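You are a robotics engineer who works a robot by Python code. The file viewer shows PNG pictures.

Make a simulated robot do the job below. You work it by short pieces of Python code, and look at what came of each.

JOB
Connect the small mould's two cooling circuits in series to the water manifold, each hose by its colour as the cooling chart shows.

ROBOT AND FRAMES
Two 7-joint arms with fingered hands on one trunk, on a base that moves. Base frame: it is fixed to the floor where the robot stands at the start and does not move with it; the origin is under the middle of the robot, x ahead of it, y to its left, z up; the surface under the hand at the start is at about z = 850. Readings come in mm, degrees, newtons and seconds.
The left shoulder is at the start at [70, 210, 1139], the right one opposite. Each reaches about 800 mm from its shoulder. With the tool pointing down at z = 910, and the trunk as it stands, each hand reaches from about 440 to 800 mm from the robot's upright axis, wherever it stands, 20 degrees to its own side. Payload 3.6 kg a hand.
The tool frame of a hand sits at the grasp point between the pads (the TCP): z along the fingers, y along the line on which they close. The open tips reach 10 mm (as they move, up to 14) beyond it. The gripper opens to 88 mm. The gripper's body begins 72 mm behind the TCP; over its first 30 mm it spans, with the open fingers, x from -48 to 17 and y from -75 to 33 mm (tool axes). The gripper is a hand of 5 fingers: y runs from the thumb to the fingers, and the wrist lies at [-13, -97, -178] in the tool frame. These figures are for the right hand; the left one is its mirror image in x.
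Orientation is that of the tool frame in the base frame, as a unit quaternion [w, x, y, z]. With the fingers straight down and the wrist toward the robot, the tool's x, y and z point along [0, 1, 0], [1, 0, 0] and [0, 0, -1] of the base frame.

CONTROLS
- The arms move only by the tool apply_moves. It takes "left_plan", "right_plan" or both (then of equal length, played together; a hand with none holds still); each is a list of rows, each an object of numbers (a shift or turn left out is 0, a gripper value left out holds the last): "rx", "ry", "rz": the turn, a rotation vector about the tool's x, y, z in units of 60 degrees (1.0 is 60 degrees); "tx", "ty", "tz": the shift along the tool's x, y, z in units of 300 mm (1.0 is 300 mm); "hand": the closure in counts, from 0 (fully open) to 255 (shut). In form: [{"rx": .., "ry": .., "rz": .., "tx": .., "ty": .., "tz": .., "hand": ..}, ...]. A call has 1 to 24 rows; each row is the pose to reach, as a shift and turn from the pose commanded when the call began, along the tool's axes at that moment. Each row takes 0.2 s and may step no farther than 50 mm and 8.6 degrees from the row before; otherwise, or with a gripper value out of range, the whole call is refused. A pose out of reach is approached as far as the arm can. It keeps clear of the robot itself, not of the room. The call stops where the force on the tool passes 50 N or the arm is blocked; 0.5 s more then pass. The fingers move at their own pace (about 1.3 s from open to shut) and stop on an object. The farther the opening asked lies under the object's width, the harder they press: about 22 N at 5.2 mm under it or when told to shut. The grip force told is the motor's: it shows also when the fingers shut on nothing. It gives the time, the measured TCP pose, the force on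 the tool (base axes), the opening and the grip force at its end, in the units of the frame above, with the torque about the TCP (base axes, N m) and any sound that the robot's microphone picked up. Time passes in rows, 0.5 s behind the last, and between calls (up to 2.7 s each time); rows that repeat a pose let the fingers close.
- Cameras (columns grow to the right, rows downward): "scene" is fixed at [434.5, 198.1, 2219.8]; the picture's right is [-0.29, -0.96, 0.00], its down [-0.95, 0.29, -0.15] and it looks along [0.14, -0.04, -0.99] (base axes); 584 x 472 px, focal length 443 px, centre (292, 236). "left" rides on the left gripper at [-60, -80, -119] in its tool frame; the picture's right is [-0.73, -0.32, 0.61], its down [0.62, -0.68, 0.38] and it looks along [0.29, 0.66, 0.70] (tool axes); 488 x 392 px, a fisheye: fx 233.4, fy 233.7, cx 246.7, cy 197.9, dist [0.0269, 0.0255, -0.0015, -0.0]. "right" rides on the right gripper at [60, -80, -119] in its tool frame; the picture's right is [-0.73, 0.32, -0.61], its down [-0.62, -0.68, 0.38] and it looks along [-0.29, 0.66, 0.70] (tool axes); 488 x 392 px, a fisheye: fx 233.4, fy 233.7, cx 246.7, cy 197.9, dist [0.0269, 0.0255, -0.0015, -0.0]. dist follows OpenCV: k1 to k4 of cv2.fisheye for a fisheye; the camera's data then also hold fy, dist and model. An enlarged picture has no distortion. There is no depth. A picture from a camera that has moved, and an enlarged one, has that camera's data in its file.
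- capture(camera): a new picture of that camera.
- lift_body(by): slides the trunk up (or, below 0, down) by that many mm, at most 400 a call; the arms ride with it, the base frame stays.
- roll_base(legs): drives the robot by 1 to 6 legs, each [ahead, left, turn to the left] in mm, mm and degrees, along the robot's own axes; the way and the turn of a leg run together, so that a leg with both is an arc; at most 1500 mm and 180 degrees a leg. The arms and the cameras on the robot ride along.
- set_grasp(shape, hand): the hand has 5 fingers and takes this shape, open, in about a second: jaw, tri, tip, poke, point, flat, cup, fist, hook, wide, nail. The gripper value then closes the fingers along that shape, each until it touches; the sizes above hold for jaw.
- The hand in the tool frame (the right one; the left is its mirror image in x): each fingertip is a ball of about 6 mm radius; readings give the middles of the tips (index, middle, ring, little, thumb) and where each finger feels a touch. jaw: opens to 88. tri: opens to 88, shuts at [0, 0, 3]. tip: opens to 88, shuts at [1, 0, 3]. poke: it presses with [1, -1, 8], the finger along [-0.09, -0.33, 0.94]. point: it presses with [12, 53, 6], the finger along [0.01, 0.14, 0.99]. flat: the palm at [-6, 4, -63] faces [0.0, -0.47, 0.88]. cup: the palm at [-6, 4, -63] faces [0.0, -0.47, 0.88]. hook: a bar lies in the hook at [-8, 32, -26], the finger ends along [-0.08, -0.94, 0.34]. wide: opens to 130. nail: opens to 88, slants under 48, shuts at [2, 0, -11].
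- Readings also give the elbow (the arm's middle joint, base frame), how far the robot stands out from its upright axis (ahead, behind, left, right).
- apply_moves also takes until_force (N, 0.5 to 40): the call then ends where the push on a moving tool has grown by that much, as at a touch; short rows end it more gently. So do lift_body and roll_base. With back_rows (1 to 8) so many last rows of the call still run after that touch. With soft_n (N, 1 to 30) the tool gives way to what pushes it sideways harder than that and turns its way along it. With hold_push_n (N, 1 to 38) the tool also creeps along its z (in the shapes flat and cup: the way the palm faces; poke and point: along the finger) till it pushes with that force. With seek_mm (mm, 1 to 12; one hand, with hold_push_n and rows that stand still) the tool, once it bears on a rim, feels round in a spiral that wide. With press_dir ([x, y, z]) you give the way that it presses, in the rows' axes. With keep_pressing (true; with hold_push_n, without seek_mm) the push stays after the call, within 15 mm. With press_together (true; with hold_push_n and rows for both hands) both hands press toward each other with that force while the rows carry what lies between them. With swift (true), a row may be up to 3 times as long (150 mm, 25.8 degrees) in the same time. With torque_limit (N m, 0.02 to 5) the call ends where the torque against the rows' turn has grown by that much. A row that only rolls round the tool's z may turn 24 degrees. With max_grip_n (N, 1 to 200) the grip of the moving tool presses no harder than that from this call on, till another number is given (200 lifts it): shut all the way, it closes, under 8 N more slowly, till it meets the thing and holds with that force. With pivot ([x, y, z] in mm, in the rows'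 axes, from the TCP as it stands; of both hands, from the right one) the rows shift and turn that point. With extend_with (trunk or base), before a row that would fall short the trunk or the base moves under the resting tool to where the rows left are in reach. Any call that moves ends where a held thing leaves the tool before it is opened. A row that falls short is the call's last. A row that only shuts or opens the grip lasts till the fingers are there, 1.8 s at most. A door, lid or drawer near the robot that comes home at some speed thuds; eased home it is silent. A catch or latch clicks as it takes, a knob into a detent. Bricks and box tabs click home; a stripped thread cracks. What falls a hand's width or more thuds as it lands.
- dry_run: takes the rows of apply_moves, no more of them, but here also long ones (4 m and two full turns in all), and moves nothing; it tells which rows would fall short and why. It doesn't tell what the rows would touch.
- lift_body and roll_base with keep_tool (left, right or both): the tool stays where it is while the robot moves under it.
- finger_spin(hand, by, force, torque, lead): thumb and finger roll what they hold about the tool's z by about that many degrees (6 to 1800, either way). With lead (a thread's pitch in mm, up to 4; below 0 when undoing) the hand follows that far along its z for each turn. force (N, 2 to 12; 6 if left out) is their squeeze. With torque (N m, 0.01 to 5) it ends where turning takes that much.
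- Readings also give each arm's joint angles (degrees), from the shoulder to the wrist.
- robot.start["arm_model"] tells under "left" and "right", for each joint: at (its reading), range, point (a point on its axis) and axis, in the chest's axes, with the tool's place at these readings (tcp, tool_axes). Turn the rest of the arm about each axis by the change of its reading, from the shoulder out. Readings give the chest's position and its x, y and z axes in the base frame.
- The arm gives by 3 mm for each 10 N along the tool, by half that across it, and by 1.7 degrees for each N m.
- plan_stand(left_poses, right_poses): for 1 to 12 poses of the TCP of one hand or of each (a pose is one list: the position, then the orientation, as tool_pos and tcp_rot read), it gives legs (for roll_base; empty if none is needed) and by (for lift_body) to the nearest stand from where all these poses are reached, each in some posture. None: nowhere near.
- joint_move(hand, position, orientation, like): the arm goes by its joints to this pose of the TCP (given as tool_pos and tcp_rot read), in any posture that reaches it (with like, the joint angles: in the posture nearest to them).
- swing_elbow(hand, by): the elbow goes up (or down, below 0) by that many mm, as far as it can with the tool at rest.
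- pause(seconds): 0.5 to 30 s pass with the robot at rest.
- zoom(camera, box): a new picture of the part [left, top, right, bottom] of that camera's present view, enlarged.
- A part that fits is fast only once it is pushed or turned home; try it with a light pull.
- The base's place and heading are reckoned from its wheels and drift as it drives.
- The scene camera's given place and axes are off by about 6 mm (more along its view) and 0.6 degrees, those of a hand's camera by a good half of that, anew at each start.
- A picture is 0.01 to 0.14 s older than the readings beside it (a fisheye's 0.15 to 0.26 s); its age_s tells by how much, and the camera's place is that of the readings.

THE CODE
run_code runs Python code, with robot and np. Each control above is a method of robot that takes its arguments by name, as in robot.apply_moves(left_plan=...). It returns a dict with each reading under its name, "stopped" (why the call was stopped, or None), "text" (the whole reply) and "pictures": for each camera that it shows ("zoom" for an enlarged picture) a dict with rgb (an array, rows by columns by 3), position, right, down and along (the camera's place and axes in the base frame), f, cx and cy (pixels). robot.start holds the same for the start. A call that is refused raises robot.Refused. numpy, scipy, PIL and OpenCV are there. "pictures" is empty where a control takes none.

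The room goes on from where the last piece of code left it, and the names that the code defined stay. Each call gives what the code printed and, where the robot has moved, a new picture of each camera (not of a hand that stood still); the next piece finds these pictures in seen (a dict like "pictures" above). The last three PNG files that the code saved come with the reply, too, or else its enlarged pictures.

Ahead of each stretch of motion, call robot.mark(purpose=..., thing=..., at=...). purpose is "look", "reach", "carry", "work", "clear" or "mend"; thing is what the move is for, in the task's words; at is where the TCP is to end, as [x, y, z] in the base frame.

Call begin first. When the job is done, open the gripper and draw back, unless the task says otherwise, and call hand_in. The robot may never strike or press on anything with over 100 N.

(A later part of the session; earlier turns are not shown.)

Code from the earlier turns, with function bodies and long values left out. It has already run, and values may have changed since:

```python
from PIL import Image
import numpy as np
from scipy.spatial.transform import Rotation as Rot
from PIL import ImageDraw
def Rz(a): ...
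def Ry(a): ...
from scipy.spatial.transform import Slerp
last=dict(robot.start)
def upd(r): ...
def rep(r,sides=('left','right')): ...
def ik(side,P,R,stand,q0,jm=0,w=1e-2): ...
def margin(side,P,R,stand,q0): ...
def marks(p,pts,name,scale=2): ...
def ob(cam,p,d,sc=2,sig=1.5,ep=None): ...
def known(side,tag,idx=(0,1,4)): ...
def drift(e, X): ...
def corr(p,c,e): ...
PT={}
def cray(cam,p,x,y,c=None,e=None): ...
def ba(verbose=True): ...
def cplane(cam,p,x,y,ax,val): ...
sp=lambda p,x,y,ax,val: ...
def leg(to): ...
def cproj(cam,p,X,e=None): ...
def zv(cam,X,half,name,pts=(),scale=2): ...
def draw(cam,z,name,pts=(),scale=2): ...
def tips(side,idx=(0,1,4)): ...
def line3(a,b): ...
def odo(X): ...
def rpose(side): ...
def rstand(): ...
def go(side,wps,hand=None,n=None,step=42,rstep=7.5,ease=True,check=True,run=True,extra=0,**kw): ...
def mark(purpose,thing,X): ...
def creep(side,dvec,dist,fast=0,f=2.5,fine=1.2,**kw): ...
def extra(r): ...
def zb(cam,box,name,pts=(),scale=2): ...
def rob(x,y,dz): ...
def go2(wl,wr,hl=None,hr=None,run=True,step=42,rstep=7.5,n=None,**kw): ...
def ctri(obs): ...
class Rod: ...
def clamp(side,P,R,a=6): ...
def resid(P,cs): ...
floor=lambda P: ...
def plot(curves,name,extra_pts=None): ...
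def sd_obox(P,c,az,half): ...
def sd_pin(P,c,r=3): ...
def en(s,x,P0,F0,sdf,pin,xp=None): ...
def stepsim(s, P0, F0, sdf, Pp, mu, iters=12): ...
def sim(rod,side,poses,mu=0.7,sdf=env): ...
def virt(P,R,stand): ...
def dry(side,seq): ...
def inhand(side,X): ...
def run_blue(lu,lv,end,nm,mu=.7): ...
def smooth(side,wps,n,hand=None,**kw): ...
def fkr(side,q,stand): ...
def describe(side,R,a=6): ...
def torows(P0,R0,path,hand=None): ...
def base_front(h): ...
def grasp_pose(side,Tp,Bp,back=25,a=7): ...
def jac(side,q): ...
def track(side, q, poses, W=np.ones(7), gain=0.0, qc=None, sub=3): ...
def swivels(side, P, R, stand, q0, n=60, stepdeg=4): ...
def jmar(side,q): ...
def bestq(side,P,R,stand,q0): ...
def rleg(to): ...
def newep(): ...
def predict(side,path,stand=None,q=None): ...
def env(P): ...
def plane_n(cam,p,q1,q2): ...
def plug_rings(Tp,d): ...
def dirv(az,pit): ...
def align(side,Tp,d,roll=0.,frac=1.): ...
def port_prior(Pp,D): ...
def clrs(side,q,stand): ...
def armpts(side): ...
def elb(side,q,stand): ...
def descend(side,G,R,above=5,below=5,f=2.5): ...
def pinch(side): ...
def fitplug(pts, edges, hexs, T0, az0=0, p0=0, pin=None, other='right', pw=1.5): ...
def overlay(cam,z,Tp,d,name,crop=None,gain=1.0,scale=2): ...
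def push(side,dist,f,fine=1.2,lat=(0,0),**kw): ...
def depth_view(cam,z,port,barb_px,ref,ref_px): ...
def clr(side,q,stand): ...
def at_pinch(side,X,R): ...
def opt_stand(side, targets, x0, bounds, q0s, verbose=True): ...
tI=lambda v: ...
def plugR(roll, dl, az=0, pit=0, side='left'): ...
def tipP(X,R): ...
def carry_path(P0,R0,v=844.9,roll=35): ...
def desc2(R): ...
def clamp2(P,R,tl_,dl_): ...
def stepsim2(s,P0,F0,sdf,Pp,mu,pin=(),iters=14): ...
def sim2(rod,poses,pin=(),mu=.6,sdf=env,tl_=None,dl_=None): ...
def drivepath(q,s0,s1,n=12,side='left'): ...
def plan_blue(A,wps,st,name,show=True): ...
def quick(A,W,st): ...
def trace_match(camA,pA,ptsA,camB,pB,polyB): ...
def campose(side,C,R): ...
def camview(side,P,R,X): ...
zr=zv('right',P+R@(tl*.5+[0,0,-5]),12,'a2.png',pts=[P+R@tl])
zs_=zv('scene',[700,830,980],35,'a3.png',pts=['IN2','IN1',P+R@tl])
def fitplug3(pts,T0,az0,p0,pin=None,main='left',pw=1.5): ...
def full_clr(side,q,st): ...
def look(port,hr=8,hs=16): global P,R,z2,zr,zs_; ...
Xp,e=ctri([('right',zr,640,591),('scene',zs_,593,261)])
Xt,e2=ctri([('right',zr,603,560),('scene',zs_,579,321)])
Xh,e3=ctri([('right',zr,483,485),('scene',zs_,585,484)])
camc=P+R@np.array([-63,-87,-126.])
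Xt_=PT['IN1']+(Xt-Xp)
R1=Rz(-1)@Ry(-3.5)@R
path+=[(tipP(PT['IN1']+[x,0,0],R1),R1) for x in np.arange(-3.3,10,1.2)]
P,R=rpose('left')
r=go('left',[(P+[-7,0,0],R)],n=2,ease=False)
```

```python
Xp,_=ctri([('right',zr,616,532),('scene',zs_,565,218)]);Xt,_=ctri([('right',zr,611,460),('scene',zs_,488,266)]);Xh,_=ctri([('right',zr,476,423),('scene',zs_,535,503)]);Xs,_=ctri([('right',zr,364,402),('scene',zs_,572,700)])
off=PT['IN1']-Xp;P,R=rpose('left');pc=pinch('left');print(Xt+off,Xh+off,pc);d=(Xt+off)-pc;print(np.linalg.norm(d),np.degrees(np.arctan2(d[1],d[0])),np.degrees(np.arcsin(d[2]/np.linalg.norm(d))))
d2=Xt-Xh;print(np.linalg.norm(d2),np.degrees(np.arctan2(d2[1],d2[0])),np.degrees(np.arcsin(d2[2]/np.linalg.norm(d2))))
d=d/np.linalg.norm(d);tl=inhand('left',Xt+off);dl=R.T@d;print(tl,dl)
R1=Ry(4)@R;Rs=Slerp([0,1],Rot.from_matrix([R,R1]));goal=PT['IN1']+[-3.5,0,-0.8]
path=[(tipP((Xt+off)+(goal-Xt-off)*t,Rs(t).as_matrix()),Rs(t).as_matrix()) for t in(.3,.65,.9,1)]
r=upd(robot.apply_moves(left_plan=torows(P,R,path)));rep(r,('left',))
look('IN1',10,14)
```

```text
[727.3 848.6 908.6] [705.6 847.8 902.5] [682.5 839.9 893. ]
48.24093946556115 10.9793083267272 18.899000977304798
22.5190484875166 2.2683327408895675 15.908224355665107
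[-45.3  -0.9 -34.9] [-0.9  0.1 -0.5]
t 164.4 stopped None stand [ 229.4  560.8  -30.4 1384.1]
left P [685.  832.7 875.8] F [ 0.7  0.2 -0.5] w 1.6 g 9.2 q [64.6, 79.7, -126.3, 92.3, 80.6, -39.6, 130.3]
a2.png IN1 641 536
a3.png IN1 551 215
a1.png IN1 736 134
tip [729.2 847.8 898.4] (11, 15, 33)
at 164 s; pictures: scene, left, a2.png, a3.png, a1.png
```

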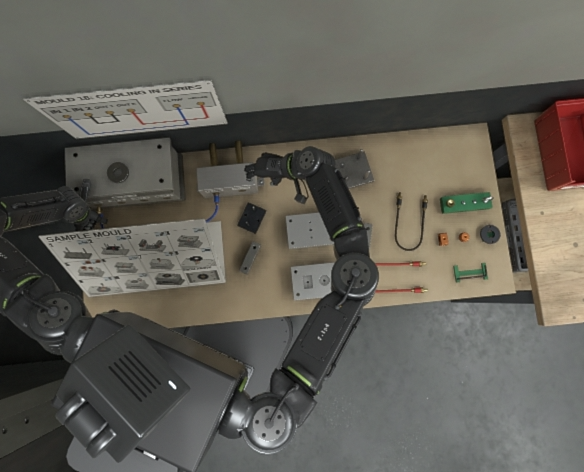

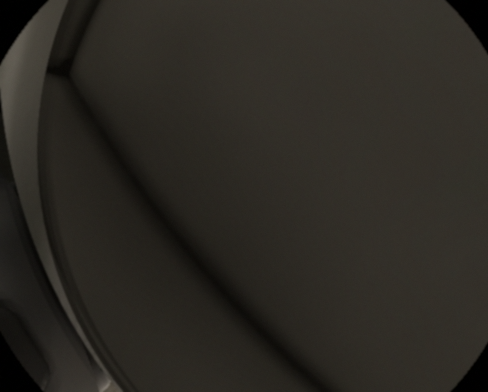

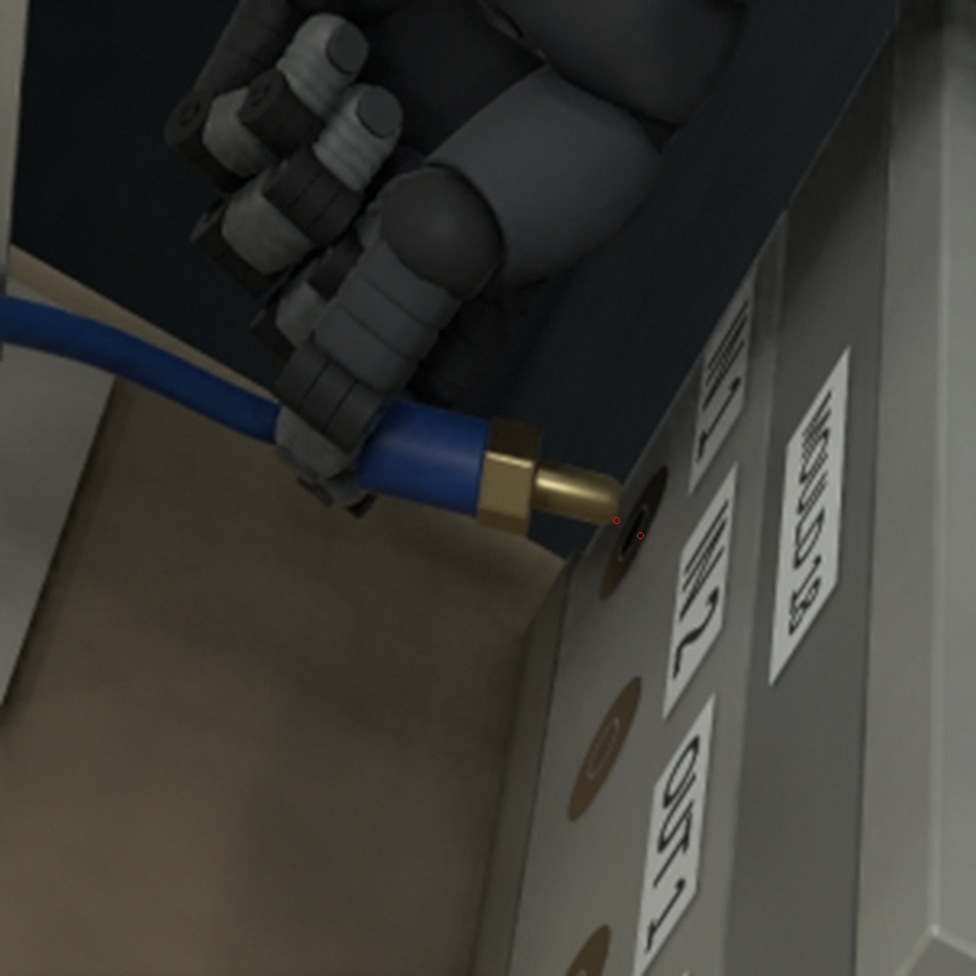

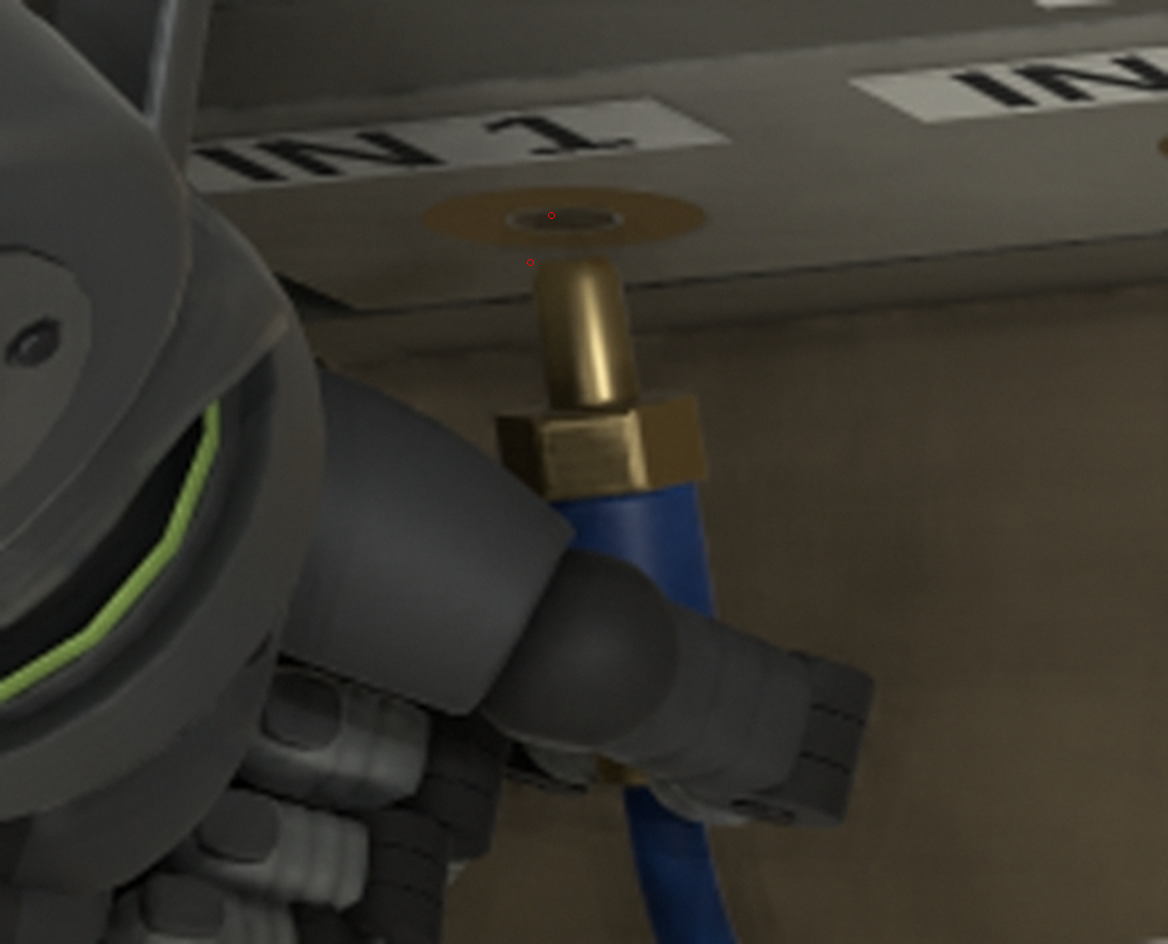

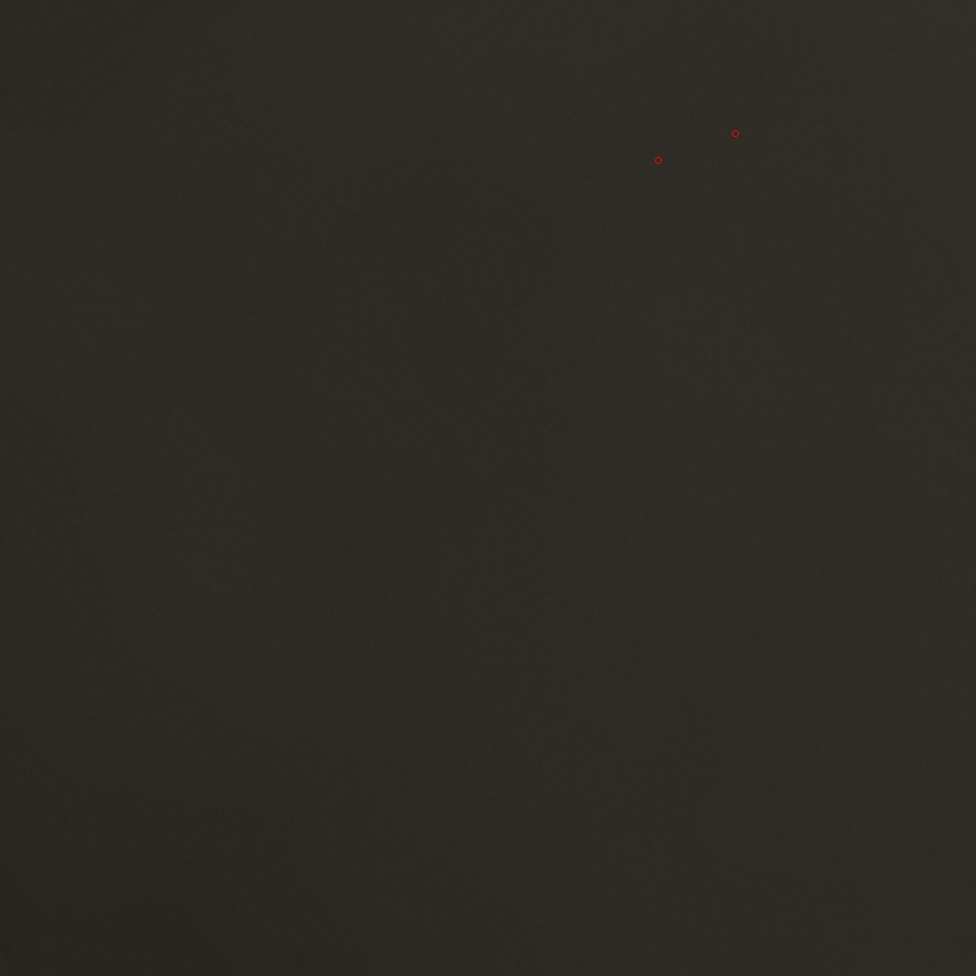

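```python
Xp,_=ctri([('right',zr,634,533),('scene',zs_,565,218)]);Xt,_=ctri([('right',zr,617,503),('scene',zs_,577,260)]);Xh,_=ctri([('right',zr,483,465),('scene',zs_,612,494)])
print(Xt-Xp,Xt-Xh);d2=Xt-Xh;print(np.linalg.norm(d2),np.degrees(np.arctan2(d2[1],d2[0])),np.degrees(np.arcsin(d2[2]/np.linalg.norm(d2))))
camc=P+R@np.array([-63,-87,-126.]);print('cam',camc,P+R@np.array([-60,-80,-119.]))
zc=zv('right',[755,815,1010],14,'a1.png',pts=[np.r_[camc,17],np.r_[camc[:2],1002]])
zc2=zv('scene',[760,815,1020],14,'a2.png',pts=[np.r_[camc,17]])
```

```text
[-5.4 -3.   4.7] [21.3 -0.3  6.4]
22.258707440824804 -0.8651609057541235 16.67230263446795
cam [ 762.1  817.6 1016.8] [ 758.   820.5 1007.8]
at 164 s; pictures: a1.png, a2.png
```

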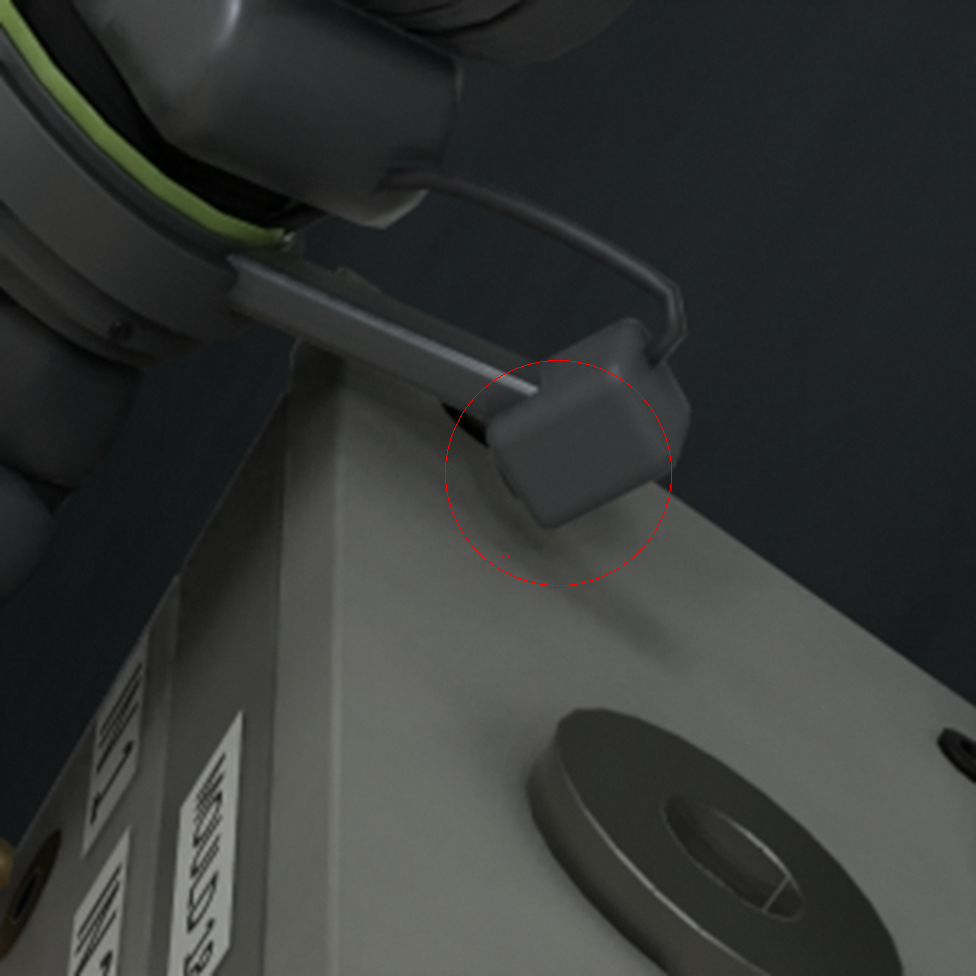

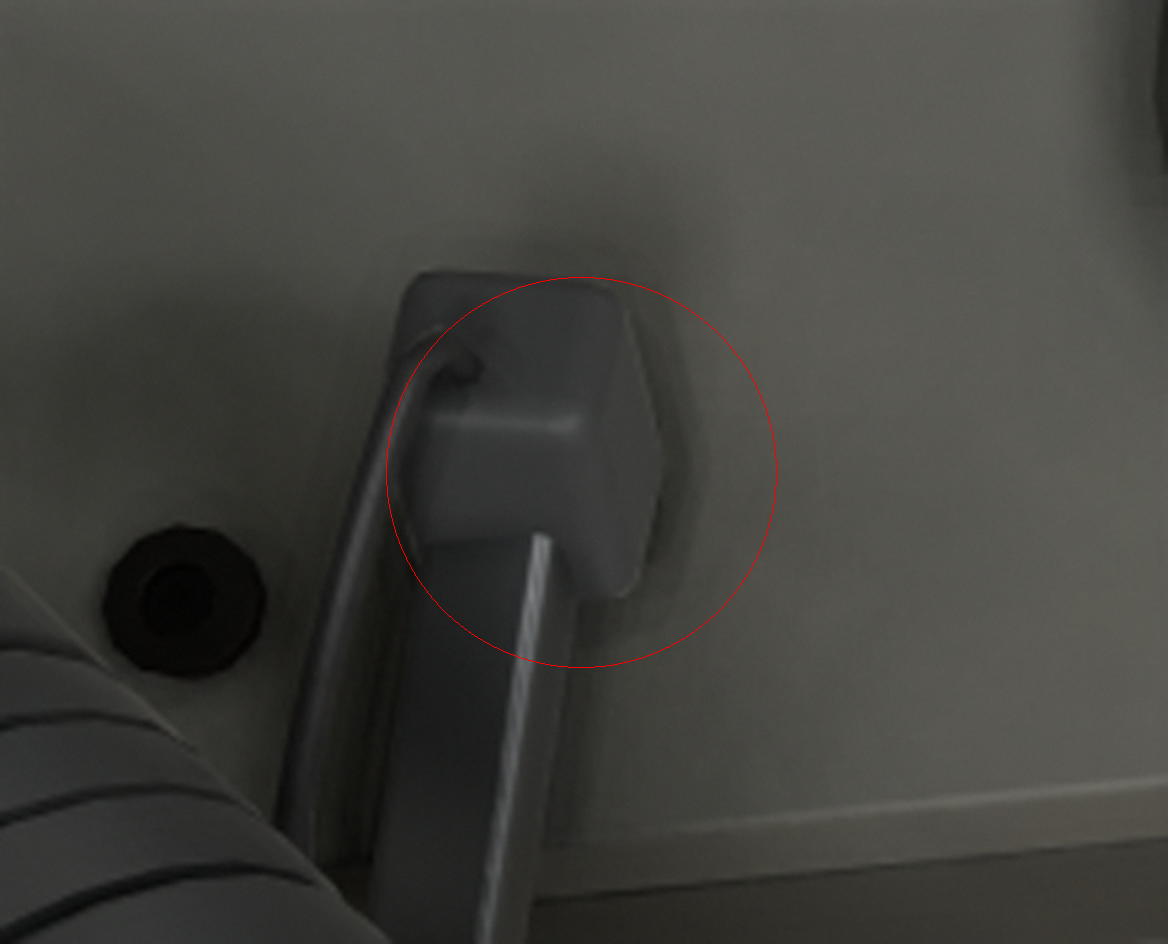

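```python
PL2=np.array([-3,-3,-11.])
def nudge(side,dX,rot=np.eye(3),n=3,piv=None,**kw):
    P,R=rpose(side);piv=(PL2 if piv is None else piv);C=P+R@piv;Rs=Slerp([0,1],Rot.from_matrix([R,rot@R]));path=[]
    for t in np.arange(1,n+1)/n:Rt=Rs(t).as_matrix();path.append((C+np.array(dX,float)*t-Rt@piv,Rt))
    r=upd(robot.apply_moves(**{side+'_plan':torows(P,R,path,kw.pop('hand',None))},**kw));rep(r,(side,));print(' pinch',rpose(side)[0]+rpose(side)[1]@piv,[x for x in extra(r) if 'joints allow' not in x]);return r
def look2(port,hr=10,hs=14):
    global zr,zs_,P,R
    P,R=rpose('left');C=PT[port]+[-18,0,3]
    zr=zv('right',C,hr,'a2.png');zs_=zv('scene',C,hs,'a3.png')
r=nudge('left',[2.5,3,-6.5],Ry(-5),n=3);look2('IN1')
```

```text
t 165.6 stopped None stand [ 229.3  560.8  -30.4 1384.1]
left P [688.2 834.3 870.2] F [ 0.4 -0.2  0. ] w 1.6 g 8.7 q [63.0, 80.0, -126.7, 93.3, 72.3, -34.8, 137.8]
 pinch [685.1 841.7 880.9] ['left_touch: [[-4.8, 0.7, -12.1], -, -, -, [-1.0, -7.0, -12.4]]']
at 166 s; pictures: scene, left, a2.png, a3.png
```

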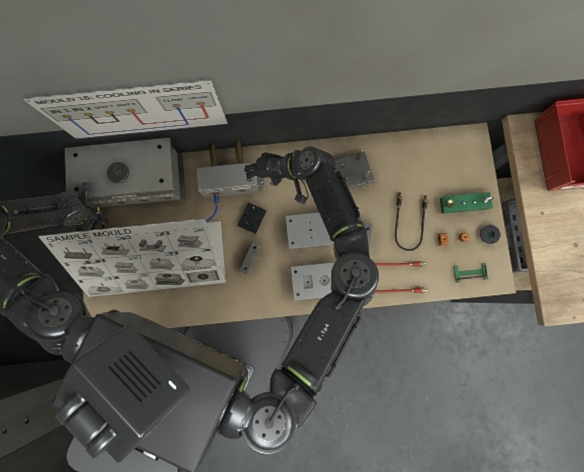

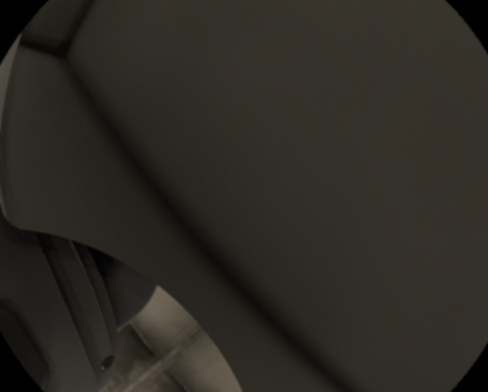

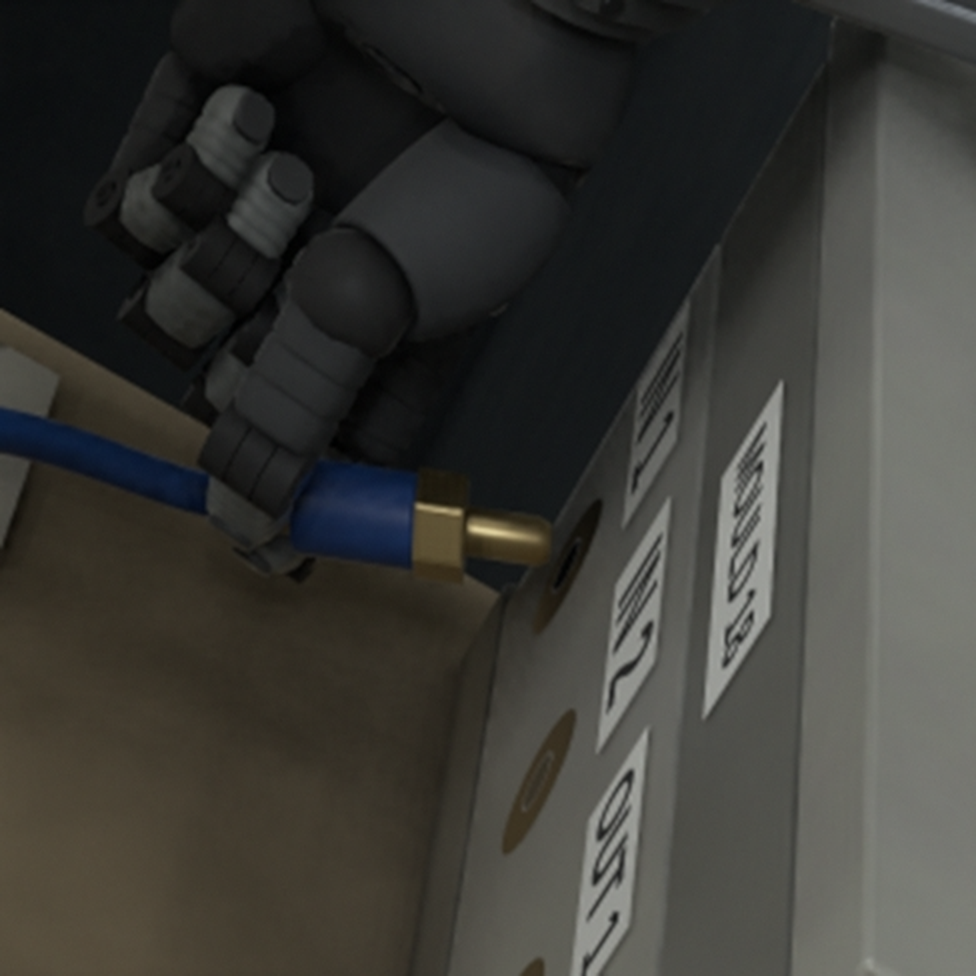

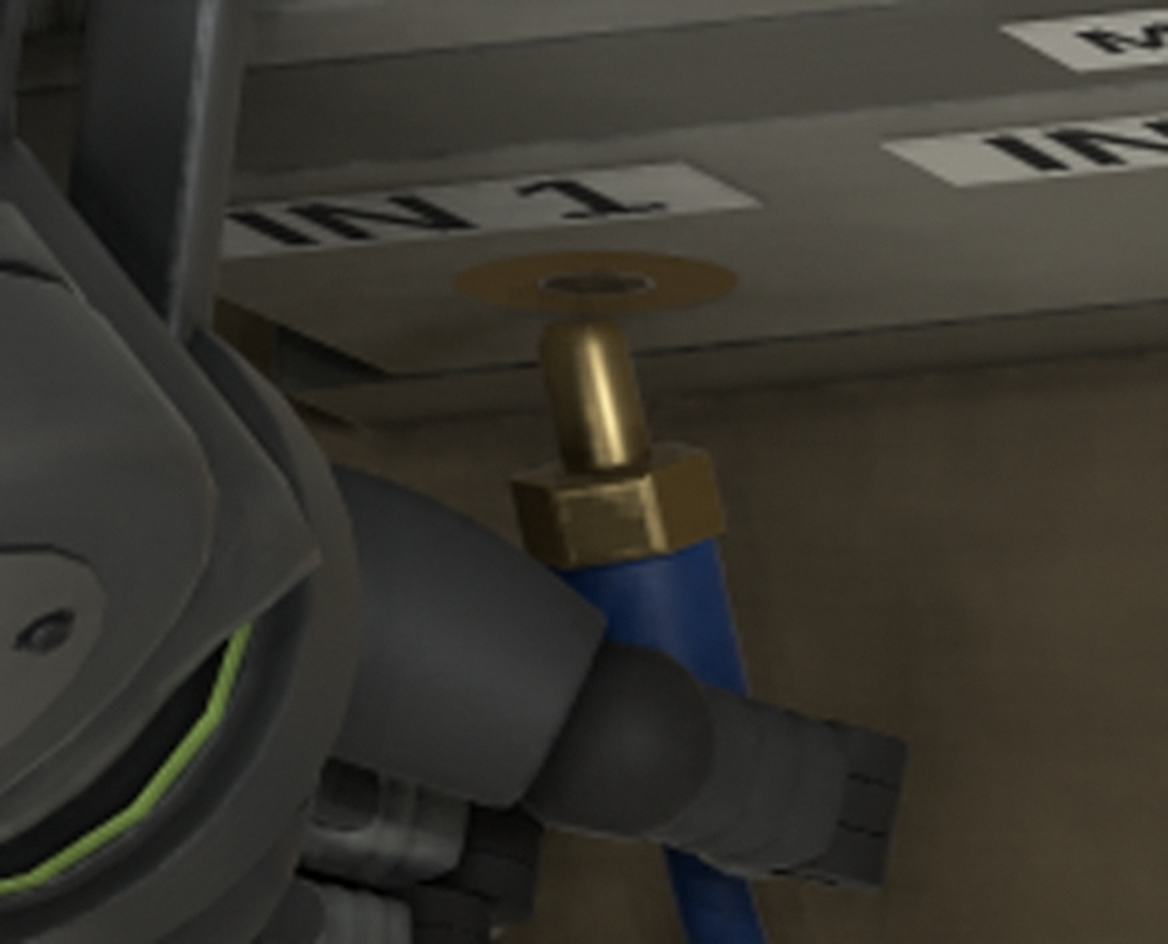

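```python
def rel(port_r,port_s,tip_r,tip_s,hx_r=None,hx_s=None):
    Xp,_=ctri([('right',zr,*port_r),('scene',zs_,*port_s)]);Xt,e=ctri([('right',zr,*tip_r),('scene',zs_,*tip_s)]);print('tip-port',Xt-Xp,e)
    if hx_r:
        Xh,_=ctri([('right',zr,*hx_r),('scene',zs_,*hx_s)]);d2=Xt-Xh;print('len',round(np.linalg.norm(d2),1),'az',round(np.degrees(np.arctan2(d2[1],d2[0])),1),'pitch',round(np.degrees(np.arcsin(d2[2]/np.linalg.norm(d2))),1))
    return Xt-Xp
e=rel((568,566),(596,283),(547,541),(580,330),(414,522),(632,556))
camc=P+R@np.array([-63,-87,-126.]);print('cam',camc,P+R@np.array([-60,-80,-119.]),full_clr('left',np.array(last['left_joint angles']),rstand()))
zc=zv('right',[750,820,1010],12,'a1.png',pts=[np.r_[camc,17],np.r_[camc[:2],1002]])
zc2=zv('scene',[750,820,1020],14,'a2.png',pts=[np.r_[camc,17]])
```

```text
tip-port [-4.8  1.   1.6] [0.3 0.3]
len 22.0 az 0.4 pitch 24.6
cam [ 753.3  820.1 1017.8] [ 750.   822.9 1008.5] (14, -1, 25)
at 166 s; pictures: a1.png, a2.png
```

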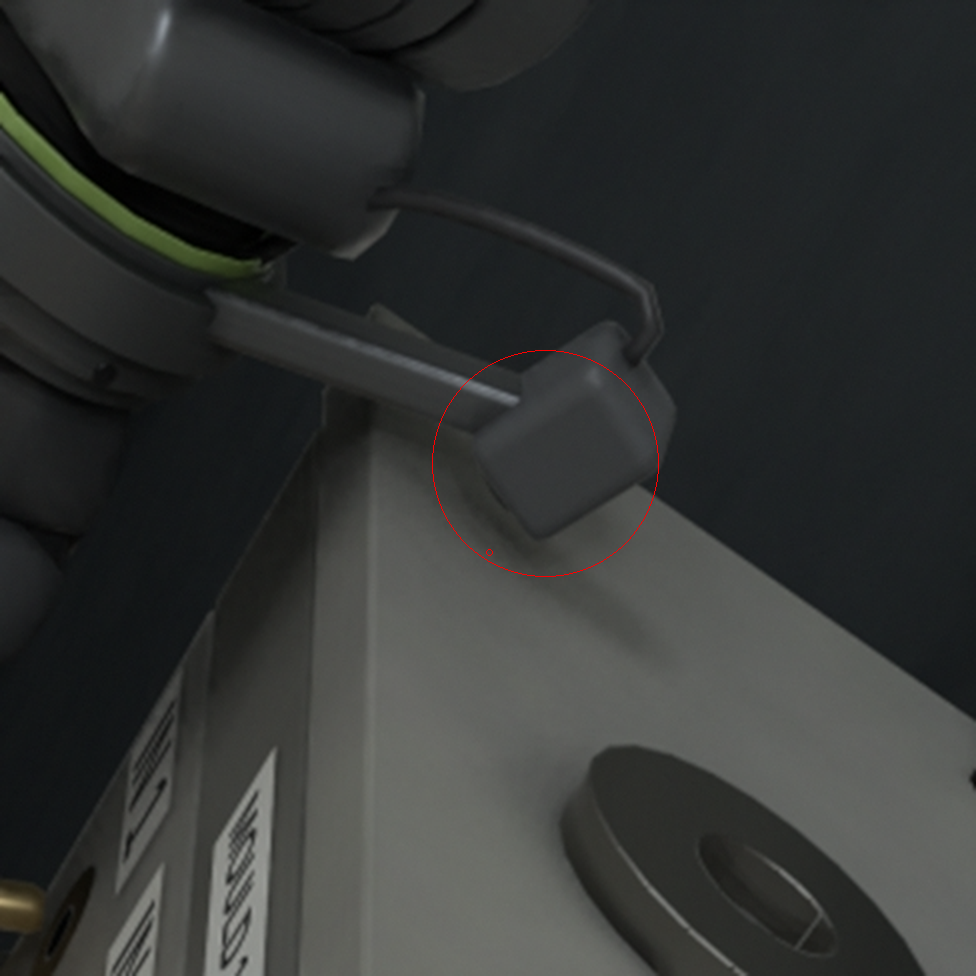

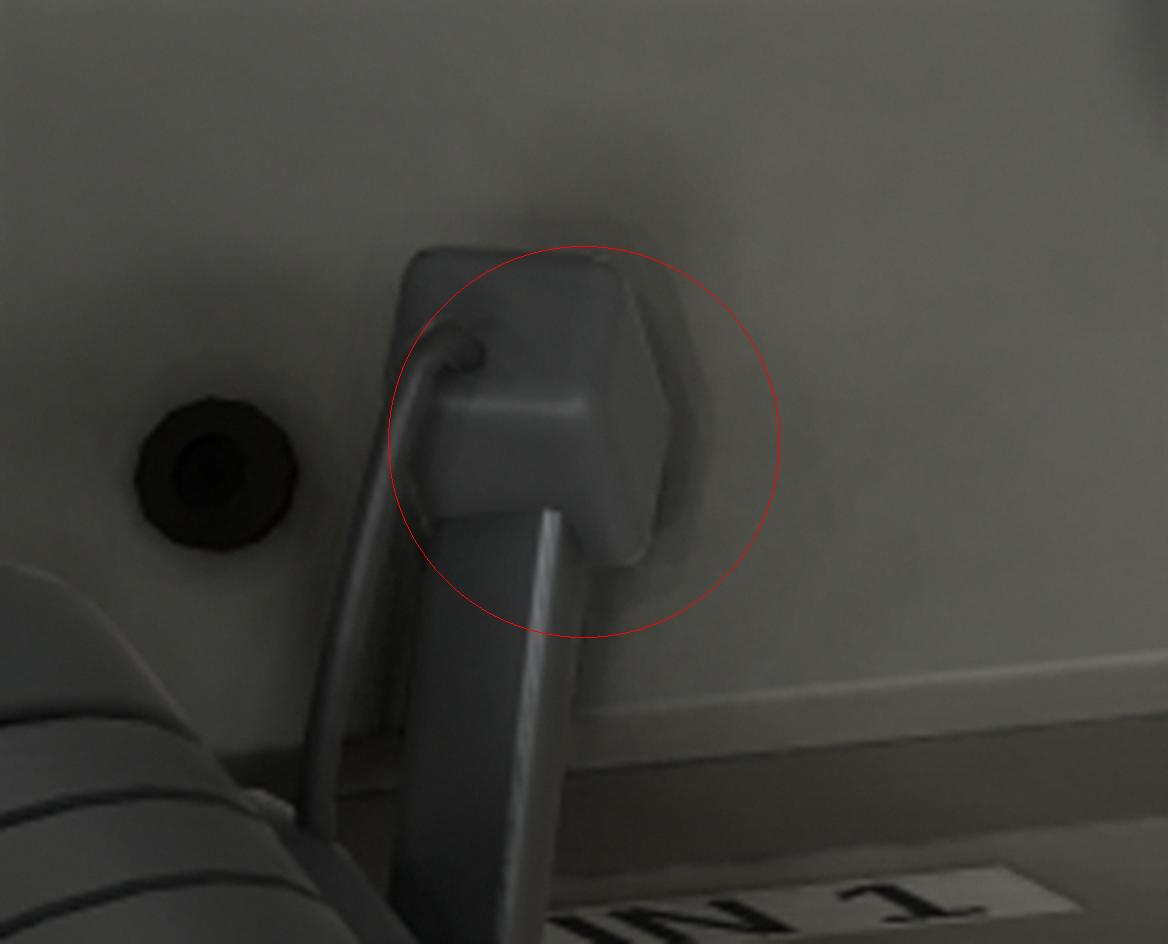

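```python
P,R=rpose('left');ds=[(1,-.5,-1.1),(2.2,-1,-1.9),(3.4,-1,-2),(4.6,-1,-1.9),(5.8,-1,-1.7),(6.8,-1,-1.4),(7.8,-1,-1.0)]
mark('work','blue hose plug into IN 1',[699,845,887])
r=upd(robot.apply_moves(left_plan=torows(P,R,[(P+np.array(x),R) for x in ds]),until_force=3));rep(r,('left',));print(rpose('left')[0]-P,extra(r));look2('IN1',8,10)
```

```text
t 167.6 stopped None stand [ 229.   560.6  -30.4 1384.1]
left P [696.7 834.1 867.8] F [-2.3 -0.1 -0.6] w 1.1 g 9.1 q [62.9, 79.1, -126.2, 91.7, 74.3, -34.8, 136.1]
[ 8.5 -0.2 -2.4] ['left_touch: [[-1.5, 1.8, -11.4], -, -, -, [-1.0, -7.4, -12.7]]', "left joints allow a turn about the tool's z of: [30.0, -80.0]"]
at 168 s; pictures: scene, left, a2.png, a3.png
```

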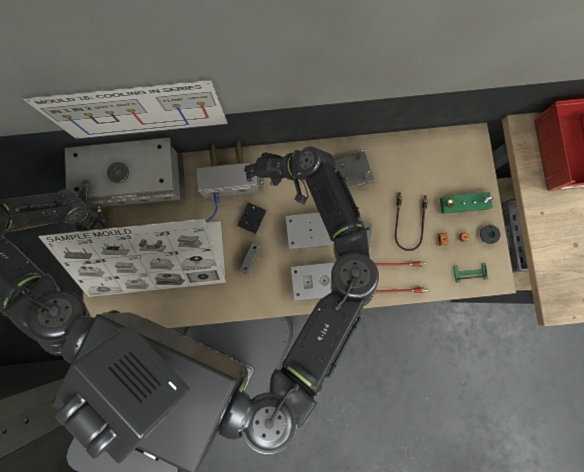

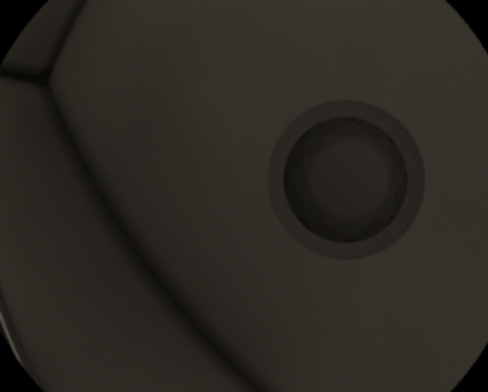

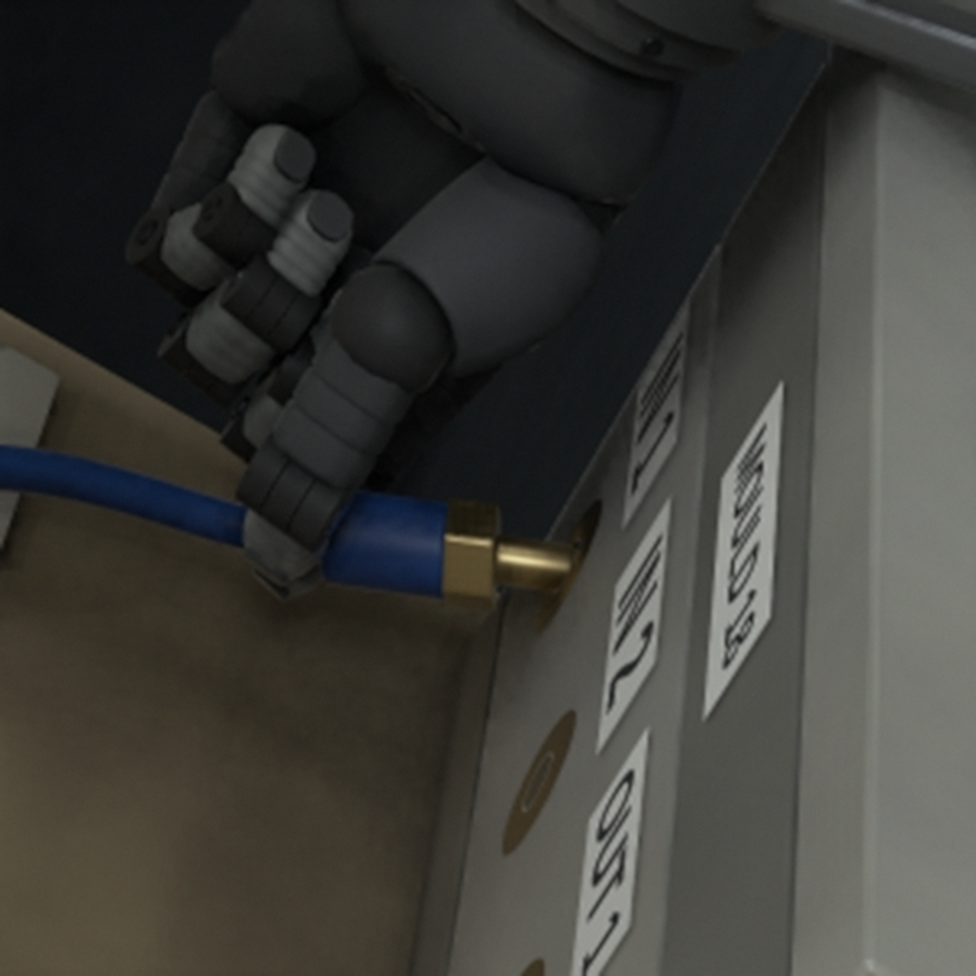

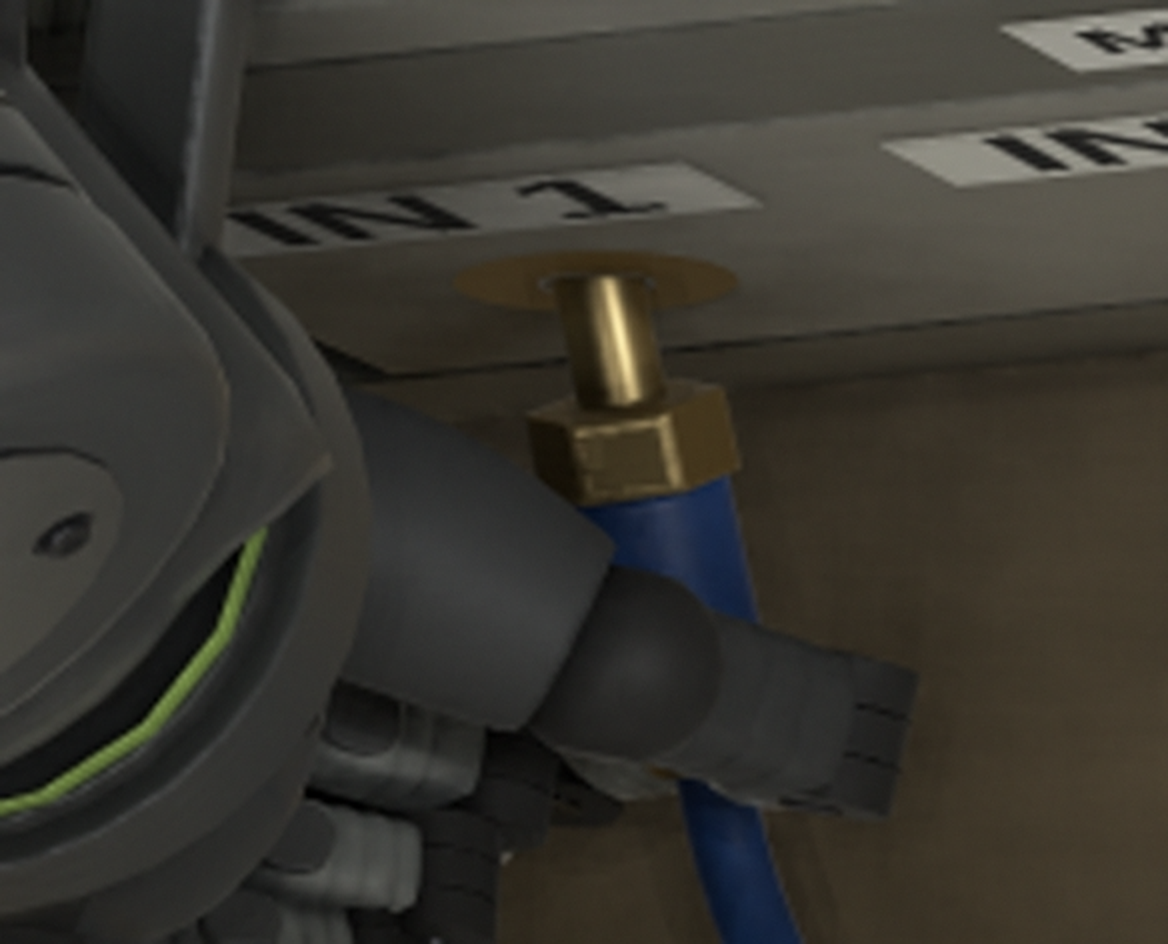

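```python
P,R=rpose('left');ds=[(-.4,0,2.2),(-.8,.2,4.6),(-1.1,.4,7.2),(-1.3,.6,10),(-1.3,.8,12.8),(-1.1,1,15.4),(-.6,1.2,17.8),(0.2,1.3,19.5),(1.2,1.3,20)]
r=upd(robot.apply_moves(left_plan=torows(P,R,[(P+np.array(x),R) for x in ds]),until_force=8));rep(r,('left',));print(rpose('left')[0]-P,extra(r));look2('IN1',8,10)
```

```text
t 170.5 stopped None stand [ 227.5  561.2  -30.4 1384.3]
left P [696.3 835.1 888.5] F [-5.2  0.8 -1.5] w 1.2 g 20.3 q [65.0, 82.9, -124.7, 95.2, 73.7, -38.5, 134.8]
[-0.4  1.  20.7] ['left_touch: [[-3.9, 3.1, -10.6], -, -, -, [-0.5, -5.5, -11.6]]', "left joints allow a turn about the tool's z of: [40.0, -80.0]"]
at 170 s; pictures: scene, left, a2.png, a3.png
```

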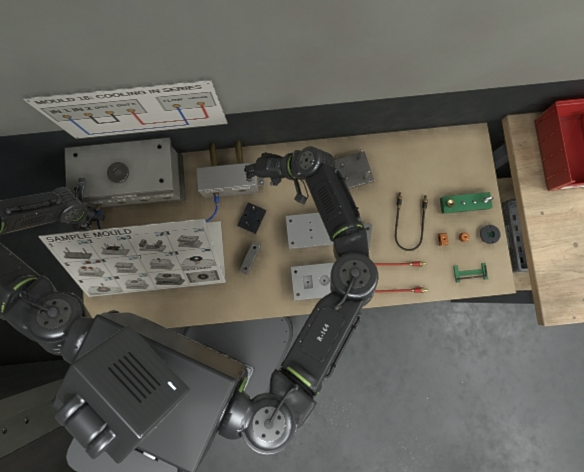

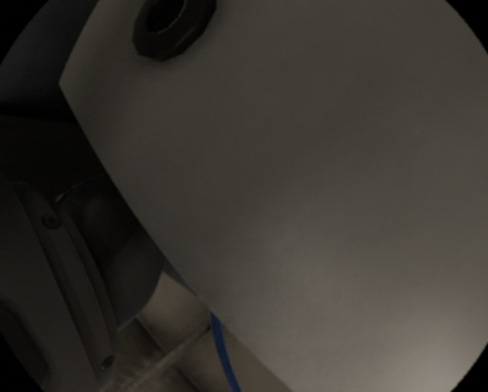

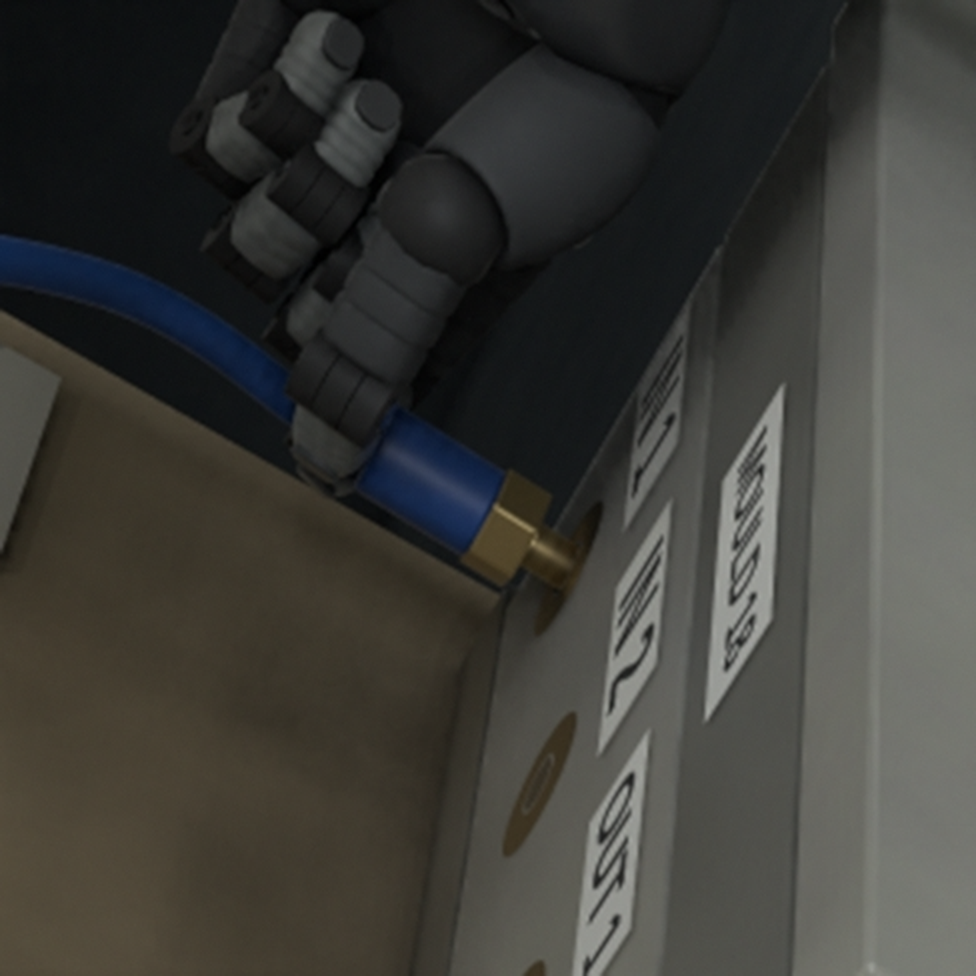

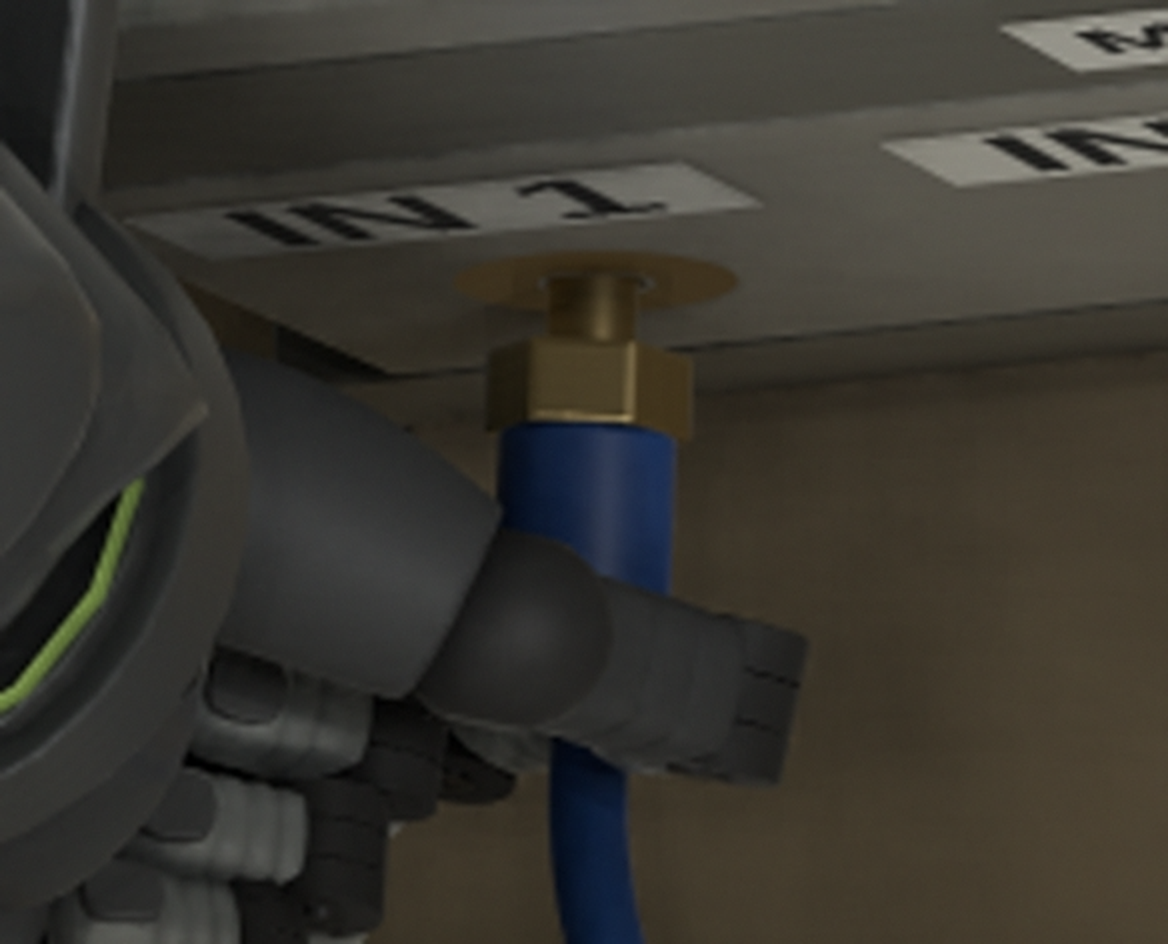

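```python
def axis_marks(port,port_r,port_s,depth):
    for cam,z,px,nm in(('right',zr,port_r,'a2.png'),('scene',zs_,port_s,'a3.png')):
        off=np.array(px)/2-cproj(cam,z,PT[port])[0];im=Image.fromarray(np.clip(z['rgb']*1.5,0,255).astype(np.uint8));im=im.resize((im.width*2,im.height*2),Image.LANCZOS);dr=ImageDraw.Draw(im)
        for ring in plug_rings(PT[port]+[depth,0,0],np.array([1.,0,0])):dr.line([tuple((cproj(cam,z,X)[0]+off)*2) for X in ring],fill='lime')
        im.save(nm)
axis_marks('IN1',(568,568),(596,283),7)
Xp,_=ctri([('right',zr,568,568),('scene',zs_,596,283)]);Xh,_=ctri([('right',zr,484,514),('scene',zs_,589,432)]);print(Xh-Xp)
print(PT['IN1'],pinch('left'))
```

```text
[-15.2   1.    0.5]
[733.4 845.2 899.4] [692.4 843.1 899. ]
at 170 s; pictures: a2.png, a3.png
```

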